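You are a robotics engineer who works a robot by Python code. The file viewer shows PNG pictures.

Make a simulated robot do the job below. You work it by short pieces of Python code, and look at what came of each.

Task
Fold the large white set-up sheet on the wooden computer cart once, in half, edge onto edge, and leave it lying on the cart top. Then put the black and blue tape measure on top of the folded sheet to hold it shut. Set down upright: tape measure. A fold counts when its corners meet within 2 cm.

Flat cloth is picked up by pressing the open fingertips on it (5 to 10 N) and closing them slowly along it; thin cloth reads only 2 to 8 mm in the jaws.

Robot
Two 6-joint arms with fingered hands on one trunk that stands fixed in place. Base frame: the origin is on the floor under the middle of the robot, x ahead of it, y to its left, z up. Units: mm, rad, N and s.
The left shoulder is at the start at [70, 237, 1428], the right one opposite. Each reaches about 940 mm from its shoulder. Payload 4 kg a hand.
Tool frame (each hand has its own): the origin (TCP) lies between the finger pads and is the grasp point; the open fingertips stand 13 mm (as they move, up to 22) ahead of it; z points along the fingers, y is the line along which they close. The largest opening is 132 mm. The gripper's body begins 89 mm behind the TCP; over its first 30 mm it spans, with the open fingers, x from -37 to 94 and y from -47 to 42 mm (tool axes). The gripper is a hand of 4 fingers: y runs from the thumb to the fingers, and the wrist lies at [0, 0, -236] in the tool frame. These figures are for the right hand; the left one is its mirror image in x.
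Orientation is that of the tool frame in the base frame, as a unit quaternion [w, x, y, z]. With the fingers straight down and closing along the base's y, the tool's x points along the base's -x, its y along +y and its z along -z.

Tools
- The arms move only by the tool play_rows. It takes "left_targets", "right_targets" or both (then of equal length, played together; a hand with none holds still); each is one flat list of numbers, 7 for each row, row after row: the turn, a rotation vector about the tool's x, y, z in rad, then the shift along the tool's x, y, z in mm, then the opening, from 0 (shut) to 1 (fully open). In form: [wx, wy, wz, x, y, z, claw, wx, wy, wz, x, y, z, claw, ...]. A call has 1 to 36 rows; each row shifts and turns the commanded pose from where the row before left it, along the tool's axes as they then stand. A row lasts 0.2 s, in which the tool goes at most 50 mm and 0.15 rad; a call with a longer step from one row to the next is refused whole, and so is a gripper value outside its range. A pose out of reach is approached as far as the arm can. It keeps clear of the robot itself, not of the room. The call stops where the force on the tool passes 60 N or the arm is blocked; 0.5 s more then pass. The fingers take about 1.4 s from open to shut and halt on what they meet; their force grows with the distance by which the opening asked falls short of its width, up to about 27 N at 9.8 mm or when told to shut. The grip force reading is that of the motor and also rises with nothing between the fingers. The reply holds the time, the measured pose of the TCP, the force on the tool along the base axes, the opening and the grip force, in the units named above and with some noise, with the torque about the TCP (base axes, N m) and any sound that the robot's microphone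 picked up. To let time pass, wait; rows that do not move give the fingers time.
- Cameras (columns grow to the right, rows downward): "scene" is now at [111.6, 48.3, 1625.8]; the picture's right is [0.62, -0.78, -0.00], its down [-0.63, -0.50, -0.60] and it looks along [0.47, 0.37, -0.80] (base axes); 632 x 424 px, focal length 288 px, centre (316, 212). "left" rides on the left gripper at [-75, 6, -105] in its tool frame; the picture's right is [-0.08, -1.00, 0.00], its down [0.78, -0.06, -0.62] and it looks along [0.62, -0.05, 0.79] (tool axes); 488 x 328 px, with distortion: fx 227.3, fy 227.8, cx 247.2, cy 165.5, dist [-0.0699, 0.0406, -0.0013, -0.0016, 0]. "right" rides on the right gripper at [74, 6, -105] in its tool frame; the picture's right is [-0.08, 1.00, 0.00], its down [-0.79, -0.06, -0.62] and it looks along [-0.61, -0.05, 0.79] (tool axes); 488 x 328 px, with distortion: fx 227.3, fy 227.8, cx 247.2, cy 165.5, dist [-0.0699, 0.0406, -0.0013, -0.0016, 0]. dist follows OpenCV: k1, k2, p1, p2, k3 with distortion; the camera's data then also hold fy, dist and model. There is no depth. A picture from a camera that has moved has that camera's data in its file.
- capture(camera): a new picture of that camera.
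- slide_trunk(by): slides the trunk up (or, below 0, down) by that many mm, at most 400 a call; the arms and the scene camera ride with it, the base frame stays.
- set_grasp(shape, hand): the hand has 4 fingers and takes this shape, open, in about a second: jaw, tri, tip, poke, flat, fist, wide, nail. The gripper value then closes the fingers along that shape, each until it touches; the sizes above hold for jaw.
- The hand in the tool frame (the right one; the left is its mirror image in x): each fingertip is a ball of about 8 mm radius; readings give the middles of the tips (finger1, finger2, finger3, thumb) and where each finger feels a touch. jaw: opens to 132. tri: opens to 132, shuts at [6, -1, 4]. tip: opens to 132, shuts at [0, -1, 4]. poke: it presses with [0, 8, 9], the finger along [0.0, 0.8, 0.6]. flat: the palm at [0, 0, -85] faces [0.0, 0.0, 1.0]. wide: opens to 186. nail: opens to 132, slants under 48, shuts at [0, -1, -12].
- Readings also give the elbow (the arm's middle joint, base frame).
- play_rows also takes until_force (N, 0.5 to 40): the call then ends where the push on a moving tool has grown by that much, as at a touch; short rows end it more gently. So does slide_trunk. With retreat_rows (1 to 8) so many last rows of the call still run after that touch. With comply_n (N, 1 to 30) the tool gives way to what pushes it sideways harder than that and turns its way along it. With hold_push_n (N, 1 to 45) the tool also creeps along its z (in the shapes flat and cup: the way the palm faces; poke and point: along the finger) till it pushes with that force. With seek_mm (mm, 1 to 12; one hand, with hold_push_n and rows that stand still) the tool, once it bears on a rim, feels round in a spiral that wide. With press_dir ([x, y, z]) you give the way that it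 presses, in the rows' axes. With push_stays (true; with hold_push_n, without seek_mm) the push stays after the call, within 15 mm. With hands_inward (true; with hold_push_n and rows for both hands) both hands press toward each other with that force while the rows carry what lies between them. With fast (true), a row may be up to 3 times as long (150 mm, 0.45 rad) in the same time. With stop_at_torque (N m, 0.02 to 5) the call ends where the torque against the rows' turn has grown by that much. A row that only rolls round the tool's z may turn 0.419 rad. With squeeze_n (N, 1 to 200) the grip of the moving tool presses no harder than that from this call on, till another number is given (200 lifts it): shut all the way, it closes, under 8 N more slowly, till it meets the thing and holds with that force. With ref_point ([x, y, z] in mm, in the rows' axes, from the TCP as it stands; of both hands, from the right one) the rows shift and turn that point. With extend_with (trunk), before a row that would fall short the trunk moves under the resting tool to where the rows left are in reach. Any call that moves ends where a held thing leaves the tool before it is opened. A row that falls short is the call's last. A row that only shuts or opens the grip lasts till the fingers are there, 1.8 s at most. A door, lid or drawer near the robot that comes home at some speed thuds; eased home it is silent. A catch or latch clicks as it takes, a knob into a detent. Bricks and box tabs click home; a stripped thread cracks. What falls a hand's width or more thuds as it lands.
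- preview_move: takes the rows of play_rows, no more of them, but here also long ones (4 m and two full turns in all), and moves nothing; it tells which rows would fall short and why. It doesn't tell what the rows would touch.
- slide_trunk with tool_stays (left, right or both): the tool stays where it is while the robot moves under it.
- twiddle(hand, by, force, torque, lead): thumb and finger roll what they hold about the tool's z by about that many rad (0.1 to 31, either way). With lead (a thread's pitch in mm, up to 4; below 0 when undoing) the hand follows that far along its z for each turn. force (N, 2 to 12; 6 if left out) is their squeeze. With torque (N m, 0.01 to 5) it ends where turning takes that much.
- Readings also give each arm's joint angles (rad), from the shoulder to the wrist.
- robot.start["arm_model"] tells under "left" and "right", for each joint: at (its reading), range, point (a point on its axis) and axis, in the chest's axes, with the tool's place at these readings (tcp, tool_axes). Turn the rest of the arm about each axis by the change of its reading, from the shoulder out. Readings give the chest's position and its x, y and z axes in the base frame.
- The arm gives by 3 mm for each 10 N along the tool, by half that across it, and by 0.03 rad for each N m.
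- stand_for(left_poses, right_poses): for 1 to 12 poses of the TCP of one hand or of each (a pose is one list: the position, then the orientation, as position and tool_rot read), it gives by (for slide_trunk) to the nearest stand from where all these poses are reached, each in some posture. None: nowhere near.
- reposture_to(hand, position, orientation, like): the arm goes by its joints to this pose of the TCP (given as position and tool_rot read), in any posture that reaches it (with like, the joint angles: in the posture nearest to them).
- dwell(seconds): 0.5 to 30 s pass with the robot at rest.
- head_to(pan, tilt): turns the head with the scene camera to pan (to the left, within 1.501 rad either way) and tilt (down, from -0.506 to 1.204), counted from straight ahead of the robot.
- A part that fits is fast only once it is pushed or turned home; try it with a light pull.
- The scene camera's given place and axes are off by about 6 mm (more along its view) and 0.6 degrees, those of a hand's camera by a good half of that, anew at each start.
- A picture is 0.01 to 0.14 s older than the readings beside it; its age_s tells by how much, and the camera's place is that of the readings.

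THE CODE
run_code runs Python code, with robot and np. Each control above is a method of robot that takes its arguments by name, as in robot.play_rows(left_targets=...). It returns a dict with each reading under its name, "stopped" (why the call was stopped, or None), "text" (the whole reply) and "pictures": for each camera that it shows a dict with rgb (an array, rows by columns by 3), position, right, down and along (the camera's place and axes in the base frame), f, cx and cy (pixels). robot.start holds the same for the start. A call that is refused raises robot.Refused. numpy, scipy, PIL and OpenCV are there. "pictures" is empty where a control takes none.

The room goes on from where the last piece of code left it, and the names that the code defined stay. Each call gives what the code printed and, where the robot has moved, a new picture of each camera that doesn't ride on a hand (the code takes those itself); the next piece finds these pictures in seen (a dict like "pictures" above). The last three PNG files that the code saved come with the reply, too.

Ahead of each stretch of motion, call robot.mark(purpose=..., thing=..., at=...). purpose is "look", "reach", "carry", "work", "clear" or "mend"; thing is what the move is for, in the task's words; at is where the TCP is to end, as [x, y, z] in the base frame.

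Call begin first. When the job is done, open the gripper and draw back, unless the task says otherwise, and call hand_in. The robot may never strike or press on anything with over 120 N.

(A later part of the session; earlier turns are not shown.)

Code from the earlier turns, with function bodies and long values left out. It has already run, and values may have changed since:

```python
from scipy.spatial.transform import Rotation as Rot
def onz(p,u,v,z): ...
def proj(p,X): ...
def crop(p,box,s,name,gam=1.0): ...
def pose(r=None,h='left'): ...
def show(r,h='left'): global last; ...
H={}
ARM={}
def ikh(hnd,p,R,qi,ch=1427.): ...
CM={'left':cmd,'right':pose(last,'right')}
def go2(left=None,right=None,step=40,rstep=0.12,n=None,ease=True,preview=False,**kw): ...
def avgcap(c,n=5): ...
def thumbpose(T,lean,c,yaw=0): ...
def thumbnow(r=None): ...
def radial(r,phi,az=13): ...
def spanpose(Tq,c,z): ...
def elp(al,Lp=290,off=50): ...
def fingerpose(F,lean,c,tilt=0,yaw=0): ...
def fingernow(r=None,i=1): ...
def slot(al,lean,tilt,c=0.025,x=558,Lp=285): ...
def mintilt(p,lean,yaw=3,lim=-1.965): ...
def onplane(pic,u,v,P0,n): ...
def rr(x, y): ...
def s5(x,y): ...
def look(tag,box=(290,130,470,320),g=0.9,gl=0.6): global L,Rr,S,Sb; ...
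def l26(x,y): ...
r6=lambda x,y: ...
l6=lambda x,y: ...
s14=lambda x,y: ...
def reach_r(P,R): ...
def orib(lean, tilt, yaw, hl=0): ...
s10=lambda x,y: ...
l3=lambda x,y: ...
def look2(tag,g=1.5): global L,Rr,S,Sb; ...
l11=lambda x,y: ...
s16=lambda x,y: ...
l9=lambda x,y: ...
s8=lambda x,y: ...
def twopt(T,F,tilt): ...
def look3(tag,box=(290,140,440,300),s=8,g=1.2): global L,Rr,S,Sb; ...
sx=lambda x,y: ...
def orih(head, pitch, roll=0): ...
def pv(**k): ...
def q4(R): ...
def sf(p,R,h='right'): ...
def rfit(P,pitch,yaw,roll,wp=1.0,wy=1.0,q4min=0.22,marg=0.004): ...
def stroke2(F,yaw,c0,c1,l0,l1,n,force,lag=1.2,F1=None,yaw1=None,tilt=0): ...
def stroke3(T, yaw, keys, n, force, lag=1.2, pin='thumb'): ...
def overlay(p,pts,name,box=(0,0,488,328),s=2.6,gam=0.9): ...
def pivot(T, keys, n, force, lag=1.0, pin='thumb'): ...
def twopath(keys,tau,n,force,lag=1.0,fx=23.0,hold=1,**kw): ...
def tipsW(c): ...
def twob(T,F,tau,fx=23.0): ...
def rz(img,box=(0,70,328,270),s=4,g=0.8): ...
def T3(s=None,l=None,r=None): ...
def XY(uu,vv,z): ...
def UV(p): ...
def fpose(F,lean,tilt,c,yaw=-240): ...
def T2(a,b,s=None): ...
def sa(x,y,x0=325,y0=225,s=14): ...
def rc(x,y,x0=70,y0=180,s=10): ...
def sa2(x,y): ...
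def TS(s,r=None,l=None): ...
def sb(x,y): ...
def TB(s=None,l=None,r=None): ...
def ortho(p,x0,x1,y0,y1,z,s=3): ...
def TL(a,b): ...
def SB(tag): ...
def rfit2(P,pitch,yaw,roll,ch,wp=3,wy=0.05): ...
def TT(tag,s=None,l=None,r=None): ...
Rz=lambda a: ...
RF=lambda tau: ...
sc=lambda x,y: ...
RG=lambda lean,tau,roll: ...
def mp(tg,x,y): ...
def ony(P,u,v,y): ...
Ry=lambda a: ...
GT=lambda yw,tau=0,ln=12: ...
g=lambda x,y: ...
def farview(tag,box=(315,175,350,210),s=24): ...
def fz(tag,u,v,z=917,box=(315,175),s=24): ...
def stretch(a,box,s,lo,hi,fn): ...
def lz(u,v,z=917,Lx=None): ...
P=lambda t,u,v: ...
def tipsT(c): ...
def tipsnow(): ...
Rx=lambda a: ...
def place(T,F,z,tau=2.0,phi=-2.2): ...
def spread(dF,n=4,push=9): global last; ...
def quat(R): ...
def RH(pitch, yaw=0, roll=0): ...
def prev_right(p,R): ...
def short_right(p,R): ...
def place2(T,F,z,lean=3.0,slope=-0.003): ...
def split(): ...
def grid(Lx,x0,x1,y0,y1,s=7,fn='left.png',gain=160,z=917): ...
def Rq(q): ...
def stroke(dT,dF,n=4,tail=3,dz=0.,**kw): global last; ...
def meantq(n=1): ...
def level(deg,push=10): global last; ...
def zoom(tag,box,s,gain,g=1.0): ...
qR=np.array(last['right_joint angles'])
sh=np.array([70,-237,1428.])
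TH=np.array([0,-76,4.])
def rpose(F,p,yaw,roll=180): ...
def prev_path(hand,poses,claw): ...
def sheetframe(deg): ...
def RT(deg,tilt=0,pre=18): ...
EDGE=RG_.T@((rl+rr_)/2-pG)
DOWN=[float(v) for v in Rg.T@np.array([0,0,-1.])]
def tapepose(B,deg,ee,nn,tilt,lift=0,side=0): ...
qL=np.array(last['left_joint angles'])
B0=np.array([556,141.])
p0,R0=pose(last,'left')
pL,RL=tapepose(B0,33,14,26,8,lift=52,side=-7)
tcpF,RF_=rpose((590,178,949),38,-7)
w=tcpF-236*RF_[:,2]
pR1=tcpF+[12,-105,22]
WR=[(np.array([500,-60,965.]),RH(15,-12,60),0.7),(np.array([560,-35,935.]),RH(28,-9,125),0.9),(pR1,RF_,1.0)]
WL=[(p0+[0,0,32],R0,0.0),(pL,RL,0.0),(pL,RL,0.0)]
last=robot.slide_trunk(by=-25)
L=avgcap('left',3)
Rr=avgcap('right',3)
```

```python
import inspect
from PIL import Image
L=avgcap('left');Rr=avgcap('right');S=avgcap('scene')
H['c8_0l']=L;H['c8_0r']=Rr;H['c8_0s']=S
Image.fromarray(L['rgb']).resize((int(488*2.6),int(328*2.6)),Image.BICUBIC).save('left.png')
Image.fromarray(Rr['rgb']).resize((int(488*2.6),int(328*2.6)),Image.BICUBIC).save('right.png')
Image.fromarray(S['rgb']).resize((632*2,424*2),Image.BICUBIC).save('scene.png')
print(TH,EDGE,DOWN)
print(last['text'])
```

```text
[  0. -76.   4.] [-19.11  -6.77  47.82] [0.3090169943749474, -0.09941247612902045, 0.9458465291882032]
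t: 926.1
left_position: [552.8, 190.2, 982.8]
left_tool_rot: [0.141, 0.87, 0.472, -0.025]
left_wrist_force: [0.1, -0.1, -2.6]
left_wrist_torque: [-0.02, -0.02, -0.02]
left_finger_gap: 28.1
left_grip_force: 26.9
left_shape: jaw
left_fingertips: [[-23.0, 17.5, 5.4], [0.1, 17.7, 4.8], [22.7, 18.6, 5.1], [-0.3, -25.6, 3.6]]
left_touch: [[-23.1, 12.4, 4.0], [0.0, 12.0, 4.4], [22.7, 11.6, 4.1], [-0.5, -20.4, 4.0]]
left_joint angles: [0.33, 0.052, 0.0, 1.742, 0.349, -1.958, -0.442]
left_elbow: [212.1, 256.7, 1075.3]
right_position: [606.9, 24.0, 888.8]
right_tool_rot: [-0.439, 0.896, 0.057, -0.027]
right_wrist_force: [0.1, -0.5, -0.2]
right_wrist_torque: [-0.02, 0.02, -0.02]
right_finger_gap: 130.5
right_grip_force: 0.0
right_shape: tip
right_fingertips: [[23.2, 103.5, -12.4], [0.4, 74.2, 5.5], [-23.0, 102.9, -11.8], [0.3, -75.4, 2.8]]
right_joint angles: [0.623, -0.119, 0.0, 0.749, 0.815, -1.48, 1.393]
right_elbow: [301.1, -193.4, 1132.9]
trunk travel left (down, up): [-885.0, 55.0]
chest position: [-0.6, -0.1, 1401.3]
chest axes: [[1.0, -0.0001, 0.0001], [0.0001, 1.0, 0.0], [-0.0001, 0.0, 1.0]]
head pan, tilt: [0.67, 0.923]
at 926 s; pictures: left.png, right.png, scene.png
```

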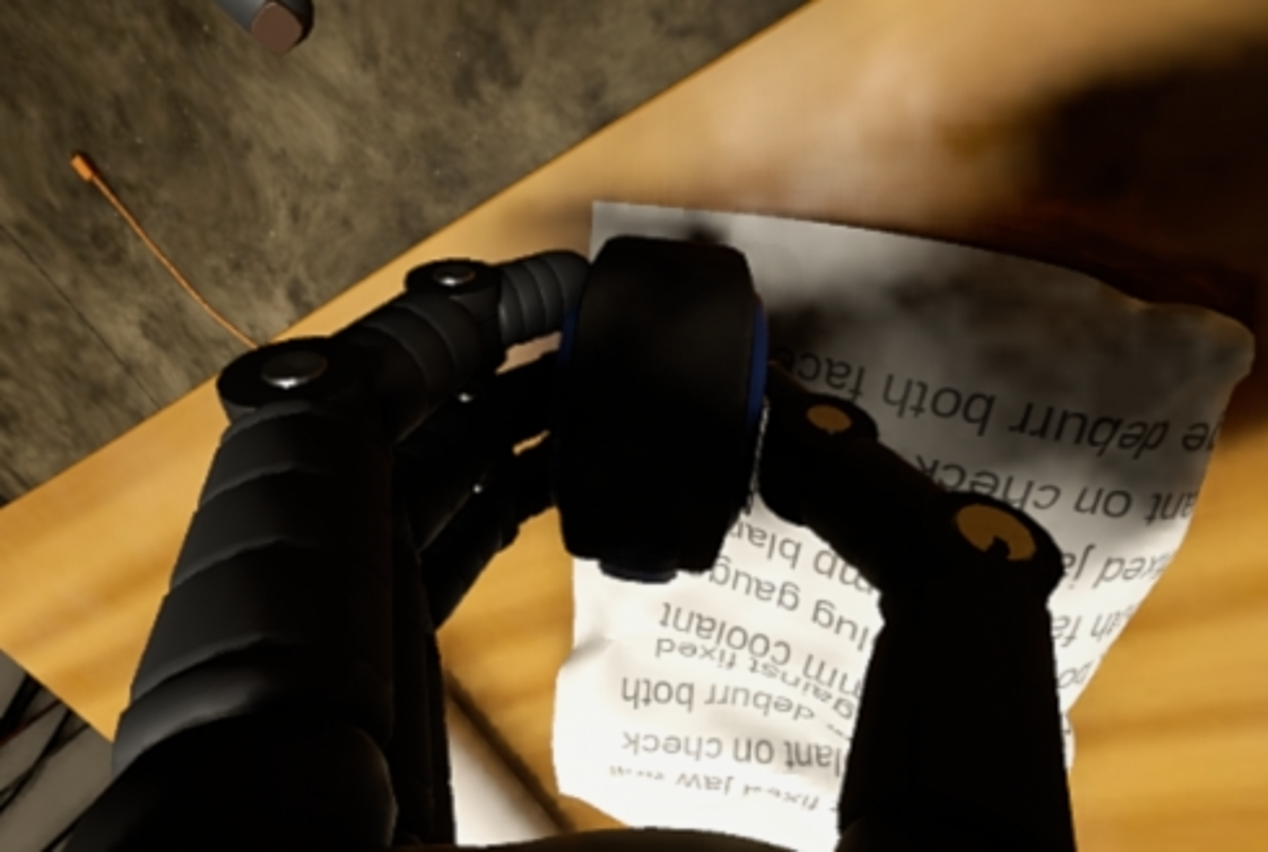

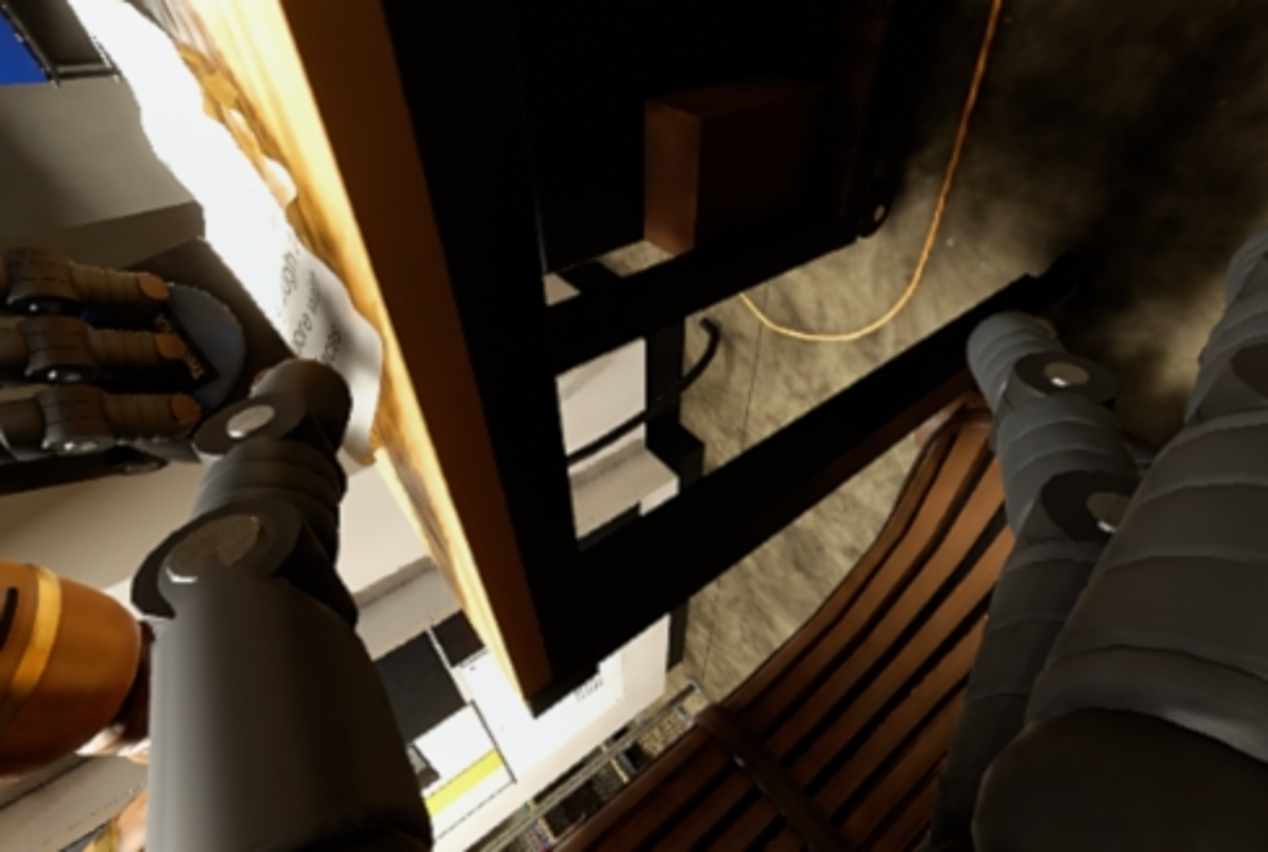

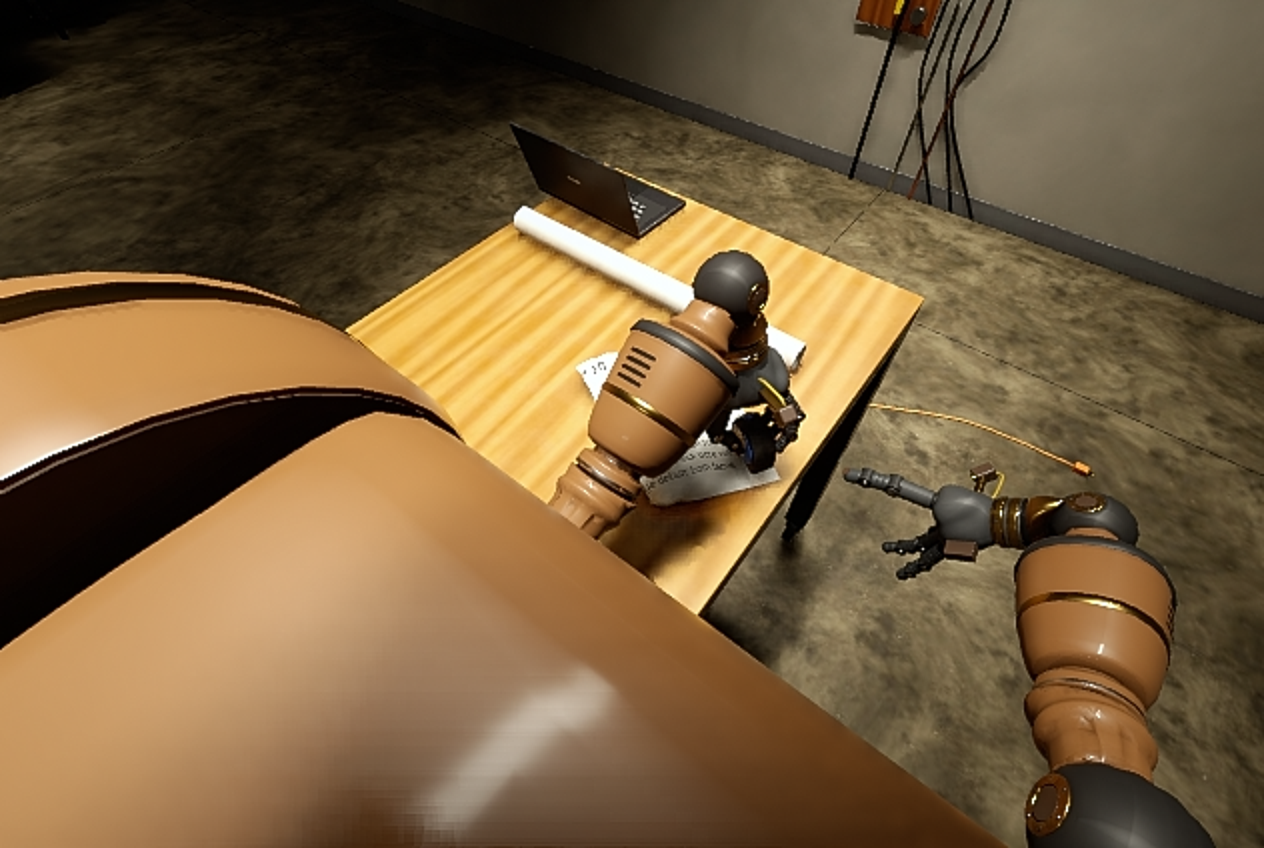

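```python
grid(L,520,660,120,260,s=7,fn='left.png',gain=200)
a=Rr['rgb'][60:220,60:200].astype(float)
Image.fromarray(np.clip(a,0,255).astype(np.uint8)).resize((140*6,160*6),Image.BICUBIC).save('right.png')
a=S['rgb'][180:270,310:420]
Image.fromarray(a).resize((110*10,90*10),Image.BICUBIC).save('scene.png')
print(Rr['position'],Rr['right'],Rr['down'],Rr['along'])
print([k for k in H.keys() if k.startswith('c7_4')])
```

```text
[693.2 -52.3 950. ] [ 0.   -0.62 -0.79] [-0.72 -0.54  0.43] [-0.69  0.57 -0.45]
['c7_40l', 'c7_41l', 'c7_42l', 'c7_43l', 'c7_44l', 'c7_45l', 'c7_46l', 'c7_47l', 'c7_48l', 'c7_49l', 'c7_49r']
at 926 s; pictures: left.png, right.png, scene.png
```

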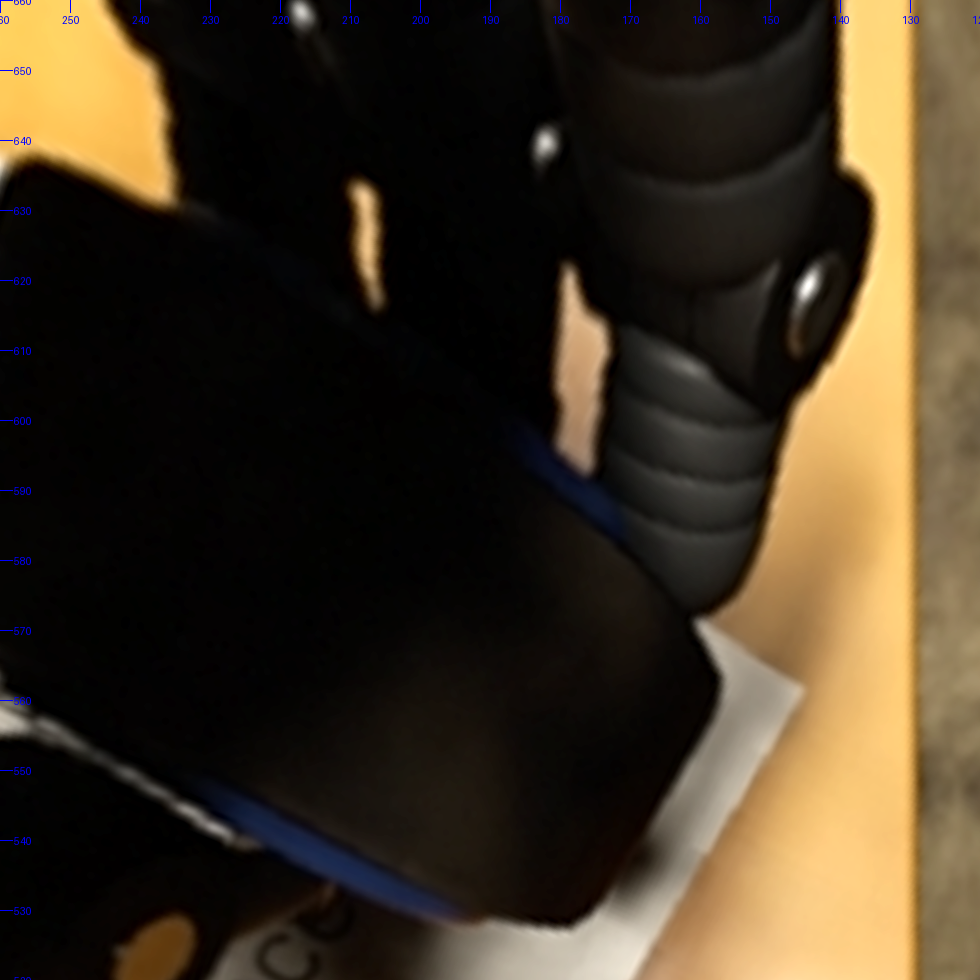

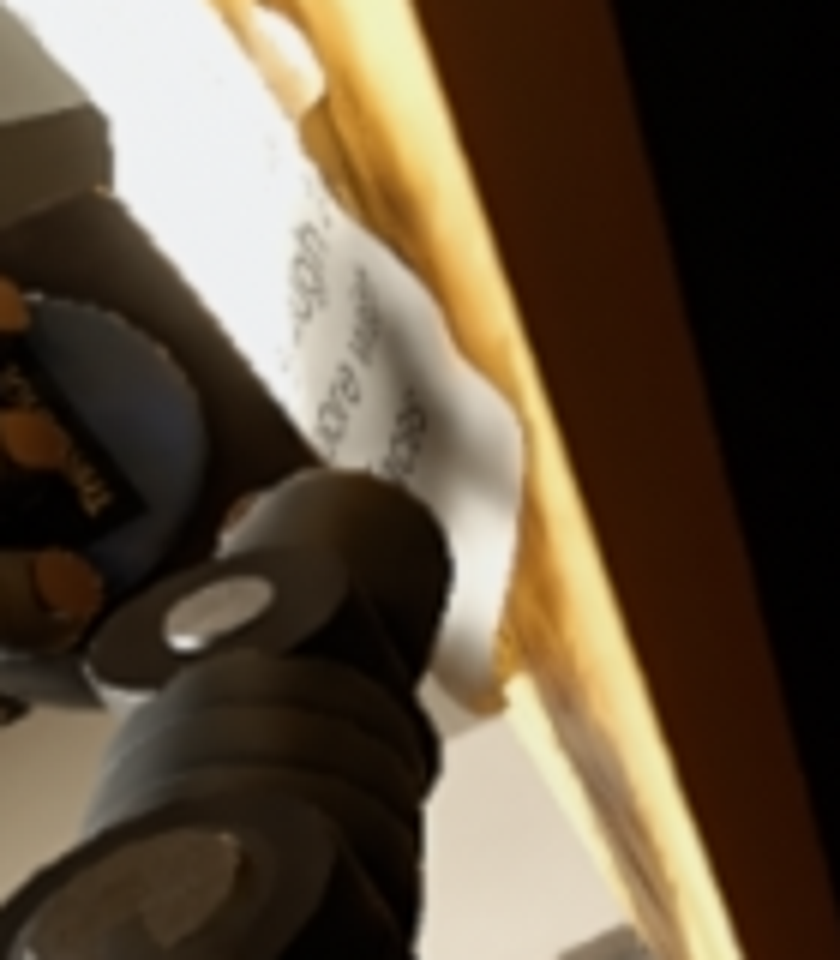

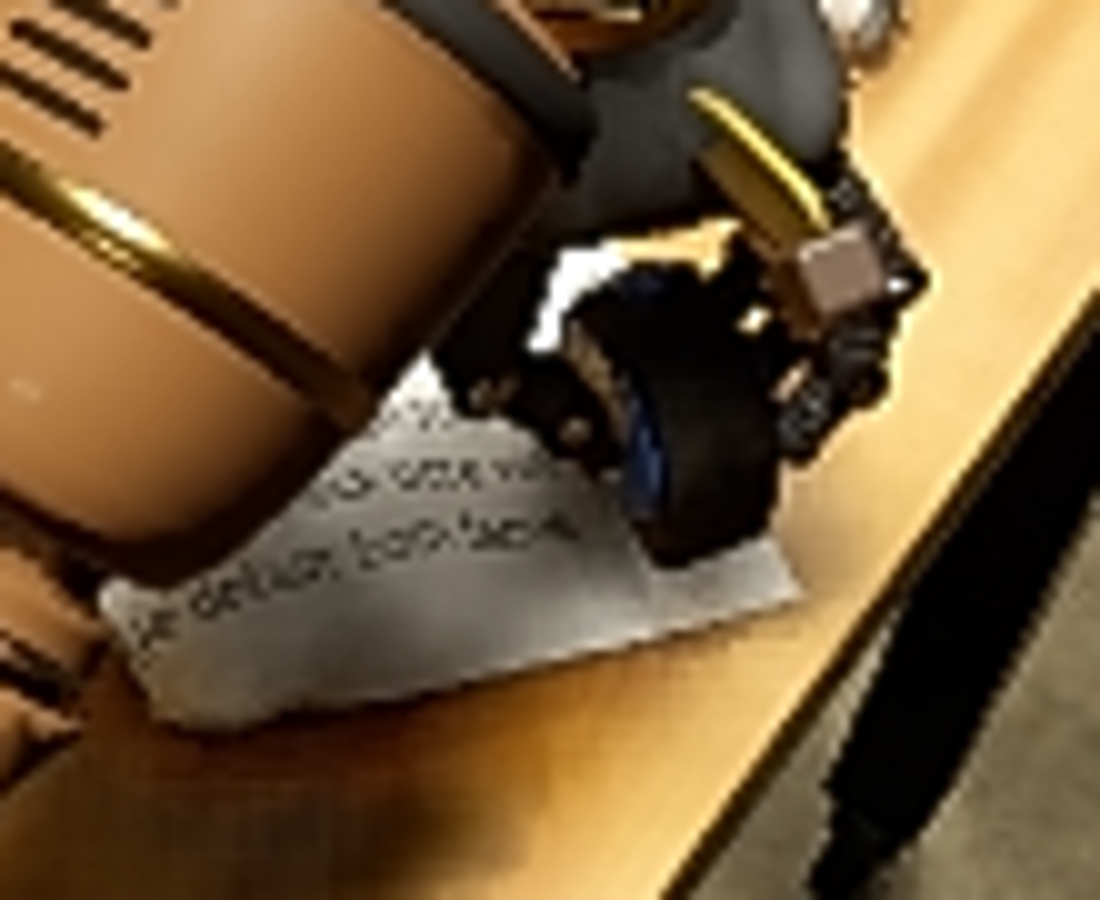

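```python
for p in [(599,177,916),(561.5,145.5,917),(620,210,916),(650,260,916),(720,400,916)]:
    print(p,proj(Rr,np.array(p,float)))
for u,v in [(110,71.7),(146.7,130),(113,74),(111,83)]:
    print((u,v),[onz(Rr,u,v,z).round(0) for z in (915,918,922)])
ims=[]
for k in ['c7_44l','c7_45l','c7_46l','c7_47l','c7_48l','c7_49l']:
    print(k,H[k]['position'])
    ims.append(np.clip(H[k]['rgb'].astype(float)*1.2,0,255).astype(np.uint8))
a=np.vstack([np.hstack(ims[:3]),np.hstack(ims[3:])])
Image.fromarray(a).save('left.png')
```

```text
(599, 177, 916) [[125.    89.72]]
(561.5, 145.5, 917) [[147.49 137.99]]
(620, 210, 916) [[106.97  57.22]]
(650, 260, 916) [[80.89 11.89]]
(720, 400, 916) [[   8.15 -100.  ]]
(110, 71.7) [array([597., 238., 915.]), array([606., 213., 918.]), array([616., 180., 922.])]
(146.7, 130) [array([569., 147., 915.]), array([580., 130., 918.]), array([594., 107., 922.])]
(113, 74) [array([600., 222., 915.]), array([608., 199., 918.]), array([618., 167., 922.])]
(111, 83) [array([573., 271., 915.]), array([583., 243., 918.]), array([597., 206., 922.])]
c7_44l [ 676.7  393.2 1099.4]
c7_45l [ 560.8  416.6 1140.1]
c7_46l [ 566.3  413.7 1077.9]
c7_47l [ 541.5  184.1 1076.5]
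c7_48l [ 544.7  133.1 1075.5]
c7_49l [ 505.8  154.2 1097.8]
at 926 s; pictures: left.png
```

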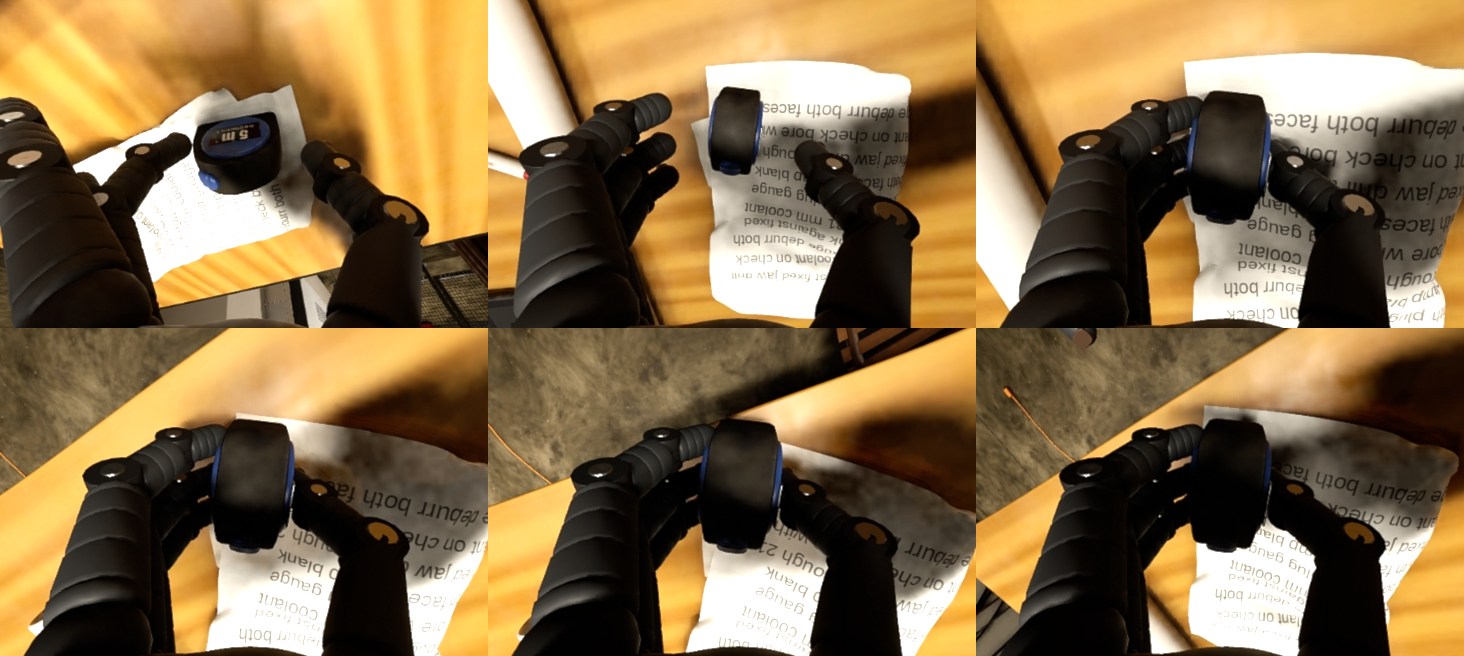

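```python
qR=np.array(last['right_joint angles']);qL=np.array(last['left_joint angles'])
print(ARM['right']['rng'])
for F in [(608,200,924),(590,173,924),(572,147,924)]:
    print('F',F)
    for p in (34,38,42):
        s=''
        for yaw in (-22,-18,-14,-10,-6,-2,2):
            pp,R=rpose(F,p,yaw)
            q,err=ikh('right',pp,R,qR,ch=1402)
            m=q[1]-(-0.06-0.3*q[0])
            s+=f' | {yaw:3d}: e{err:4.1f} m{m:5.2f} q4{q[3]:5.2f}'
        print(p,s)
```

```text
[[-1.15  2.97]
 [-0.4   2.57]
 [ 0.    0.  ]
 [ 0.03  2.51]
 [-2.86  2.86]
 [-2.01  2.01]
 [-3.    3.  ]]
F (608, 200, 924)
34  | -22: e51.1 m 0.03 q4 0.18 | -18: e41.8 m 0.04 q4 0.18 | -14: e32.5 m 0.04 q4 0.18 | -10: e23.1 m 0.03 q4 0.18 |  -6: e13.8 m 0.03 q4 0.18 |  -2: e 4.5 m 0.03 q4 0.18 |   2: e 0.0 m-0.03 q4 0.45
38  | -22: e45.3 m 0.03 q4 0.18 | -18: e36.0 m 0.03 q4 0.18 | -14: e26.8 m 0.03 q4 0.18 | -10: e17.5 m 0.03 q4 0.18 |  -6: e 8.2 m 0.03 q4 0.18 |  -2: e 0.0 m 0.00 q4 0.31 |   2: e 0.0 m-0.06 q4 0.58
42  | -22: e39.8 m 0.03 q4 0.18 | -18: e30.6 m 0.03 q4 0.18 | -14: e21.4 m 0.03 q4 0.18 | -10: e12.2 m 0.03 q4 0.18 |  -6: e 3.0 m 0.03 q4 0.18 |  -2: e 0.0 m-0.04 q4 0.49 |   2: e 0.0 m-0.08 q4 0.67
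F (590, 173, 924)
34  | -22: e36.3 m 0.07 q4 0.18 | -18: e27.1 m 0.07 q4 0.18 | -14: e17.8 m 0.07 q4 0.18 | -10: e 8.5 m 0.07 q4 0.18 |  -6: e 0.0 m 0.05 q4 0.29 |  -2: e 0.0 m-0.01 q4 0.59 |   2: e 0.0 m-0.05 q4 0.74
38  | -22: e30.3 m 0.06 q4 0.18 | -18: e21.1 m 0.07 q4 0.18 | -14: e11.8 m 0.07 q4 0.18 | -10: e 2.5 m 0.07 q4 0.18 |  -6: e 0.0 m 0.00 q4 0.51 |  -2: e 0.0 m-0.04 q4 0.69 |   2: e 0.0 m-0.08 q4 0.82
42  | -22: e24.5 m 0.06 q4 0.18 | -18: e15.4 m 0.06 q4 0.18 | -14: e 6.2 m 0.06 q4 0.18 | -10: e 0.0 m 0.02 q4 0.40 |  -6: e 0.0 m-0.03 q4 0.63 |  -2: e 0.0 m-0.06 q4 0.77 |   2: e 0.0 m-0.10 q4 0.88
F (572, 147, 924)
34  | -22: e22.5 m 0.10 q4 0.18 | -18: e13.4 m 0.10 q4 0.18 | -14: e 4.2 m 0.10 q4 0.18 | -10: e 0.0 m 0.05 q4 0.47 |  -6: e 0.0 m 0.01 q4 0.67 |  -2: e 0.0 m-0.02 q4 0.81 |   2: e 0.0 m-0.06 q4 0.91
38  | -22: e16.2 m 0.09 q4 0.18 | -18: e 7.1 m 0.10 q4 0.18 | -14: e 0.0 m 0.07 q4 0.37 | -10: e 0.0 m 0.02 q4 0.62 |  -6: e 0.0 m-0.02 q4 0.77 |  -2: e 0.0 m-0.05 q4 0.88 |   2: e 0.0 m-0.08 q4 0.98
42  | -22: e10.1 m 0.09 q4 0.18 | -18: e 1.1 m 0.09 q4 0.18 | -14: e 0.0 m 0.03 q4 0.55 | -10: e 0.0 m-0.01 q4 0.72 |  -6: e 0.0 m-0.04 q4 0.84 |  -2: e 0.0 m-0.07 q4 0.95 |   2: e 0.0 m-0.10 q4 1.04
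at 926 s; pictures: none, as the robot has not moved
```

```python
p0,R0=pose(last,'left')
def camat(p,R,L0=L,p0=p0,R0=R0):
    T=R@R0.T;C=dict(L0)
    C['position']=p+T@(np.array(L0['position'])-p0)
    for k in ('right','down','along'): C[k]=T@np.array(L0[k])
    return C
B0=(561.5,145.5)
for ee,nn,tilt,lift,side in [(70,22,8,27,-7),(85,22,8,27,-7),(85,22,12,20,-7),(100,22,8,27,-7),(100,10,8,27,-7),(85,40,8,27,-7),(14,90,8,27,-7)]:
    p,R=tapepose(B0,33,ee,nn,tilt,lift,side)
    q,err=ikh('left',p,R,qL,ch=1402)
    print((ee,nn,tilt,lift),p.round(0),'err %.1f'%err,q.round(2),'m %.2f'%(q[1]+0.06+0.3*q[0]),(proj(camat(p,R),[(605,200,917),(561.5,145.5,917),(620,225,917)])*2.6).round(0).tolist())
```

```text
(70, 22, 8, 27) [593. 241. 987.] err 0.0 [ 0.44  0.17  0.    1.57  0.46 -1.9  -0.47] m 0.37 [[594.0, 215.0], [634.0, -61.0], [592.0, 307.0]]
(85, 22, 8, 27) [601. 254. 987.] err 0.0 [ 0.46  0.2   0.    1.53  0.48 -1.89 -0.48] m 0.40 [[597.0, 163.0], [639.0, -139.0], [595.0, 262.0]]
(85, 22, 12, 20) [599. 251. 982.] err 0.0 [ 0.43  0.17  0.    1.58  0.39 -1.87 -0.5 ] m 0.35 [[590.0, 159.0], [630.0, -172.0], [589.0, 260.0]]
(100, 22, 8, 27) [609. 266. 987.] err 0.0 [ 0.49  0.22  0.    1.48  0.5  -1.87 -0.5 ] m 0.43 [[600.0, 108.0], [644.0, -231.0], [597.0, 213.0]]
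(100, 10, 8, 27) [619. 260. 987.] err 0.0 [ 0.52  0.2   0.    1.44  0.47 -1.86 -0.51] m 0.41 [[640.0, 112.0], [695.0, -230.0], [635.0, 218.0]]
(85, 40, 8, 27) [586. 263. 987.] err 0.0 [ 0.42  0.23  0.    1.58  0.52 -1.9  -0.47] m 0.42 [[540.0, 157.0], [569.0, -142.0], [542.0, 254.0]]
(14, 90, 8, 27) [505. 231. 987.] err 0.0 [ 0.21  0.21  0.    1.9   0.52 -1.97 -0.37] m 0.33 [[410.0, 351.0], [411.0, 149.0], [420.0, 421.0]]
at 926 s; pictures: none, as the robot has not moved
```

```python
p,R=tapepose(B0,33,85,22,8,36,-7)
robot.mark(purpose='look',thing='set-up sheet, lower corner',at=[float(v) for v in p])
r=go2(left=[(p,R,0.0)],step=25)
L=avgcap('left');H['c8_1l']=L
Image.fromarray(L['rgb']).resize((int(488*2.6),int(328*2.6)),Image.BICUBIC).save('right.png')
grid(L,520,660,120,260,s=7,fn='left.png',gain=200)
```

```text
t 927.7 stopped None
  position [600.4, 251.2, 990.4]
  tool_rot [0.141, 0.87, 0.472, -0.026]
  wrist_force [0.3, 0.5, -3.0]
  wrist_torque [-0.03, 0.0, -0.05]
  finger_gap 28.1
  grip_force 26.7
  fingertips [[-23.0, 17.5, 5.4], [0.1, 17.7, 4.8], [22.7, 18.6, 5.1], [-0.3, -25.6, 3.6]]
  joint angles [0.464, 0.195, 0.0, 1.541, 0.482, -1.901, -0.476]
  chest [0.7, -0.5, 1401.6]
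  > left_touch: [[-22.7, 11.9, 4.5], [-0.4, 12.2, 4.5], [22.7, 11.9, 4.3], [-0.3, -19.9, 4.4]]
  > left joints allow a turn about the tool's z of: [2.443, -3.491]
at 928 s; pictures: scene, right.png, left.png
```

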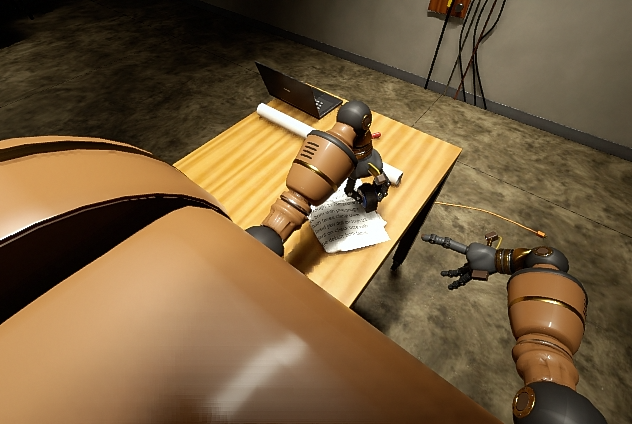

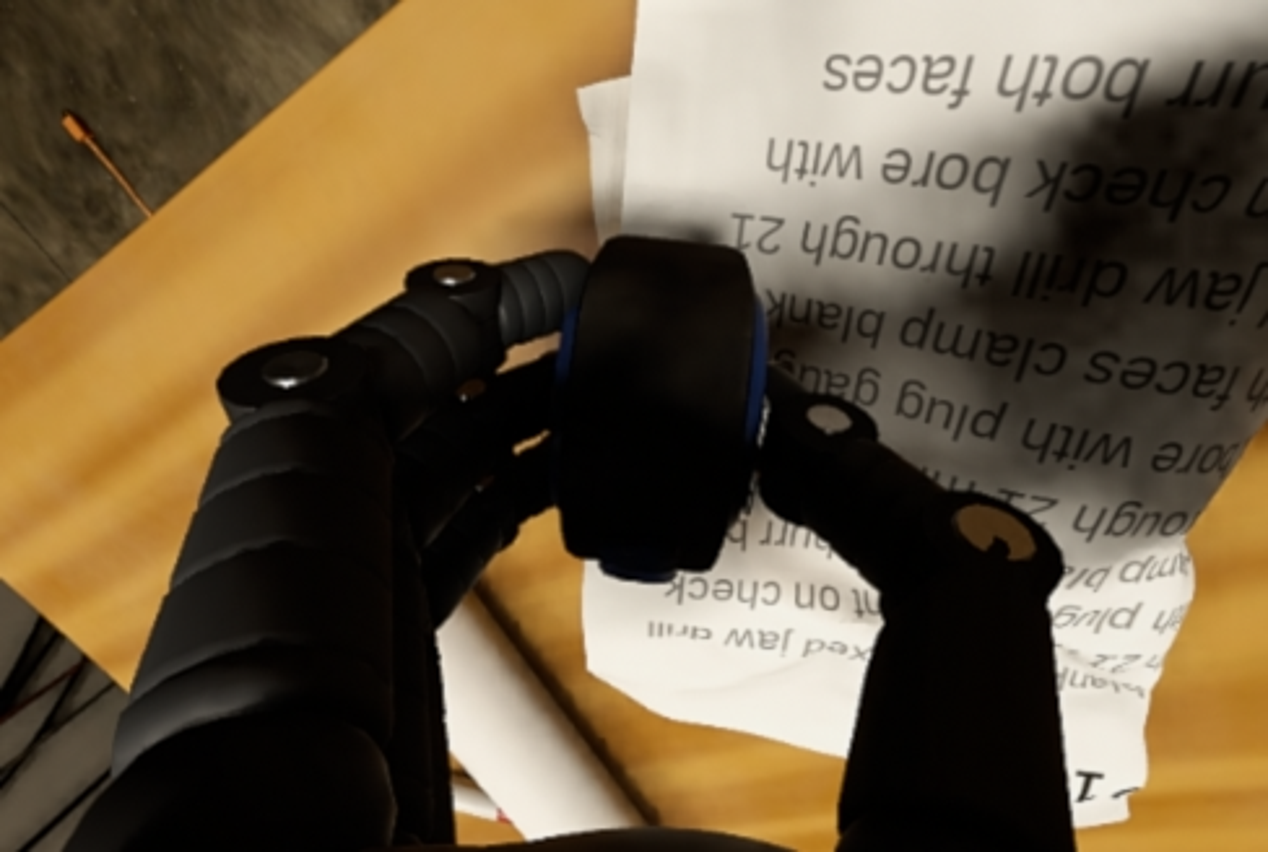

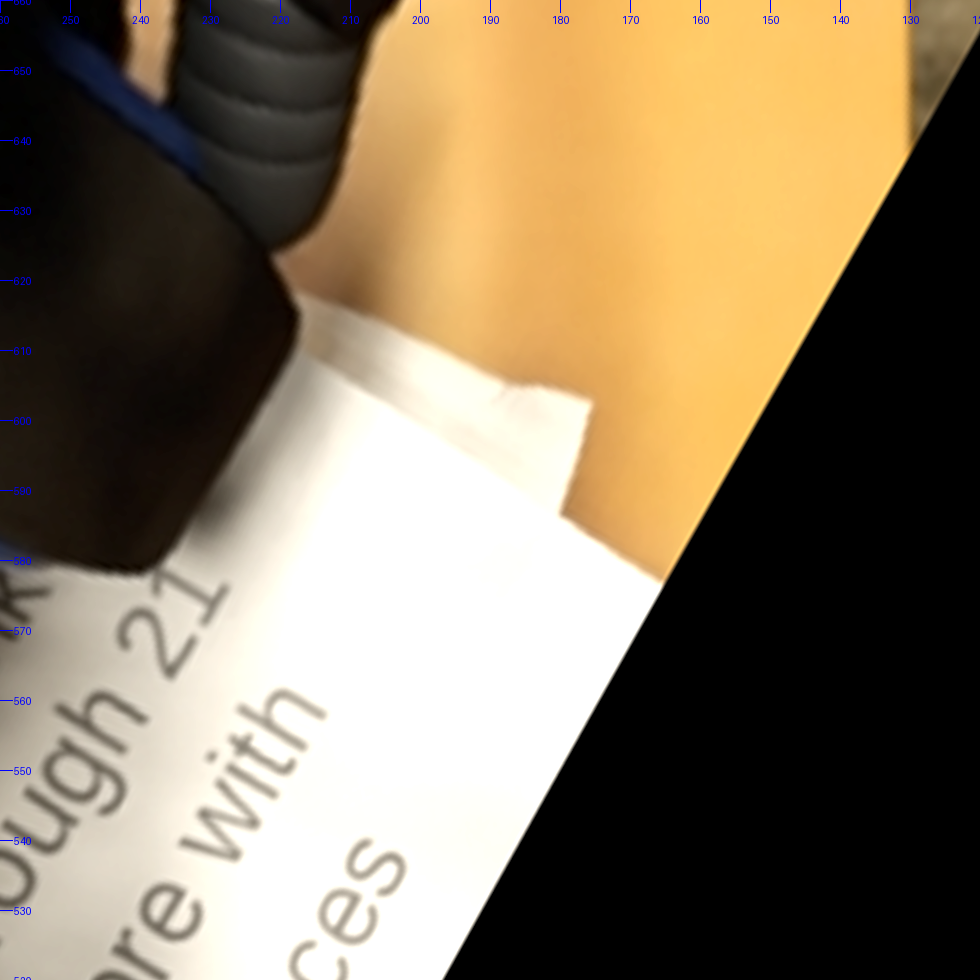

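```python
S=avgcap('scene');H['c8_1s']=S
a=S['rgb'][190:260,340:410]
Image.fromarray(a).resize((70*14,70*14),Image.BICUBIC).save('scene.png')
print(L['position'],lz(578,88,917),lz(578,88,924))
for F,yaw in [((604,73,946),-7),((606,120,946),-8),((603,150,944),-7),((600,176,940),-6),((600,176,940),-5),((600,178,924),-5),((600,178,924),-4),((600,178,924),-6)]:
    pp,R=rpose(F,38,yaw);q,err=ikh('right',pp,R,qR,ch=1402)
    print(F,yaw,pp.round(0),'err %.1f'%err,q.round(2),'m %.3f'%(q[1]+0.06+0.3*q[0]))
print(prev_path('right',[rpose((606,120,946),38,-8),rpose((603,150,944),38,-7),rpose((600,176,940),38,-6),rpose((600,178,924),38,-5)],1.0))
```

```text
[ 555.8  214.8 1105.4] [602.14 175.42 917.  ] [600.42 176.88 924.  ]
(604, 73, 946) -7 [610.  23. 889.] err 0.0 [ 0.64 -0.12  0.    0.72  0.82 -1.47  1.39] m 0.133
(606, 120, 946) -8 [613.  71. 889.] err 0.0 [ 0.71 -0.19  0.    0.57  0.78 -1.39  1.37] m 0.087
(603, 150, 944) -7 [609. 100. 887.] err 0.0 [ 0.71 -0.23  0.    0.56  0.76 -1.33  1.39] m 0.042
(600, 176, 940) -6 [605. 126. 883.] err 0.0 [ 0.72 -0.27  0.    0.51  0.74 -1.27  1.4 ] m 0.007
(600, 176, 940) -5 [604. 126. 883.] err 0.0 [ 0.69 -0.27  0.    0.57  0.73 -1.28  1.43] m -0.005
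(600, 178, 924) -5 [604. 128. 867.] err 0.0 [ 0.76 -0.26  0.    0.39  0.78 -1.2   1.35] m 0.022
(600, 178, 924) -4 [603. 128. 867.] err 0.0 [ 0.72 -0.27  0.    0.47  0.76 -1.21  1.38] m 0.007
(600, 178, 924) -6 [605. 128. 867.] err 0.0 [ 0.83 -0.26  0.    0.26  0.81 -1.16  1.29] m 0.046
every row is in reach
at 928 s; pictures: scene, scene.png
```

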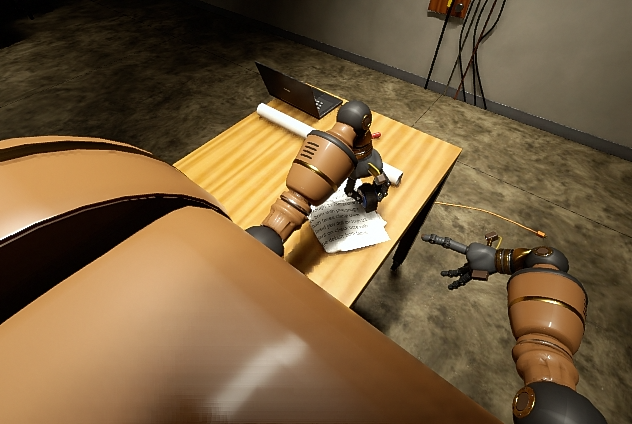

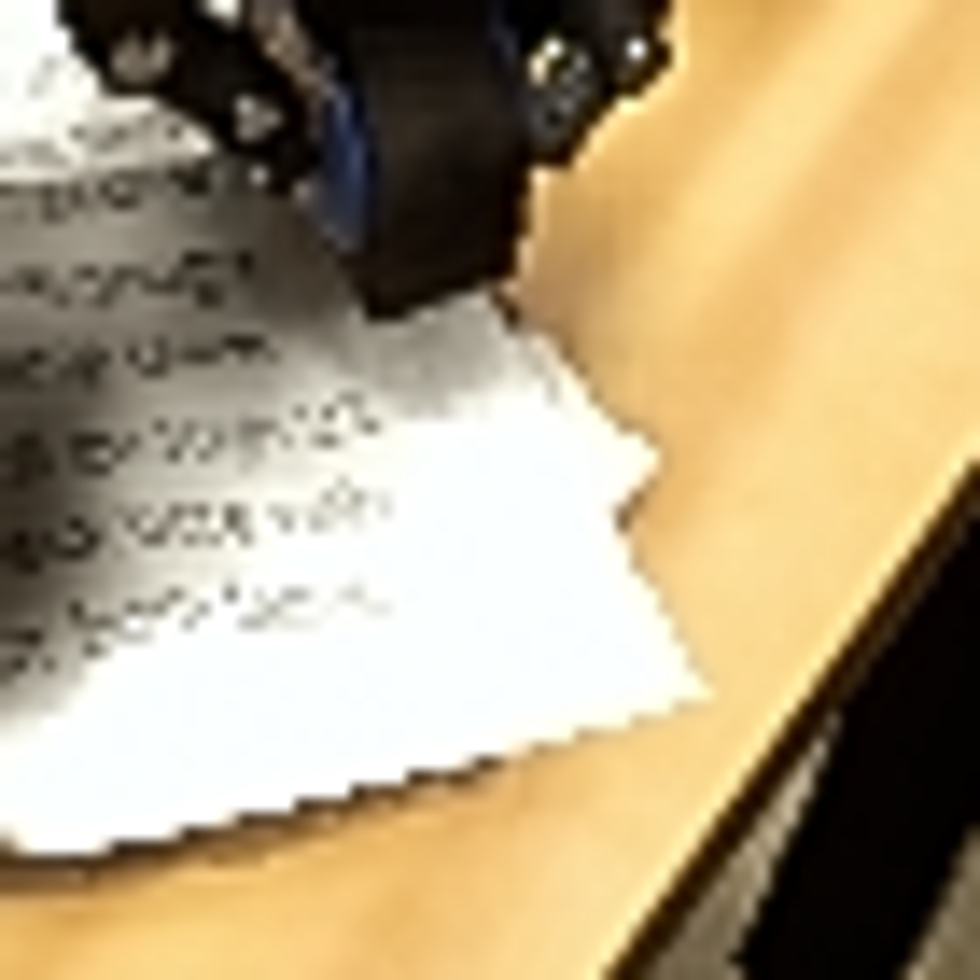

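```python
pp,R=rpose((600,174,940),38,-6.5)
robot.mark(purpose='reach',thing='set-up sheet, lower corner',at=[float(v) for v in rpose((600,178,924),38,-5)[0]])
r=go2(right=[(*rpose((606,120,946),38,-8),1.0),(pp,R,1.0)],step=25)
def thumbF(r=None):
    r=last if r is None else r
    p,R=pose(r,'right');return p+R@np.array(r['right_fingertips'][3])
print('F',thumbF().round(1))
def look2(tag,x0=530,x1=650,y0=120,y1=240,s=8,gain=225):
    global L,Rr
    L=avgcap('left');Rr=avgcap('right');H[tag+'l']=L;H[tag+'r']=Rr
    grid(L,x0,x1,y0,y1,s=s,fn='left.png',gain=gain)
    a=Rr['rgb'][40:220,20:200]
    Image.fromarray(a).resize((900,900),Image.BICUBIC).save('right.png')
look2('c8_2')
print(proj(L,thumbF())*2.6)
Image.fromarray(L['rgb'][:130,120:330]).resize((210*6,130*6),Image.BICUBIC).save('scene.png')
```

```text
t 929.4 stopped None
  position [605.0, 125.2, 883.7]
  tool_rot [-0.44, 0.896, 0.054, -0.029]
  wrist_force [-0.6, 0.5, 0.2]
  wrist_torque [-0.03, 0.0, 0.01]
  finger_gap 130.5
  grip_force 0.2
  fingertips [[23.2, 103.5, -12.4], [0.4, 74.2, 5.5], [-23.0, 102.9, -11.8], [0.3, -75.4, 2.8]]
  joint angles [0.728, -0.265, 0.0, 0.499, 0.752, -1.286, 1.386]
  chest [0.5, -0.6, 1401.6]
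  > left_touch: [[-22.2, 11.7, 4.5], [0.1, 12.3, 4.0], [22.9, 11.8, 3.6], [-0.3, -20.3, 4.3]]
  > right joints allow a turn about the tool's z of: [1.571, -4.363]
F [599.6 173.2 941.7]
[[550.87  66.68]]
at 929 s; pictures: scene, left.png, right.png, scene.png
```

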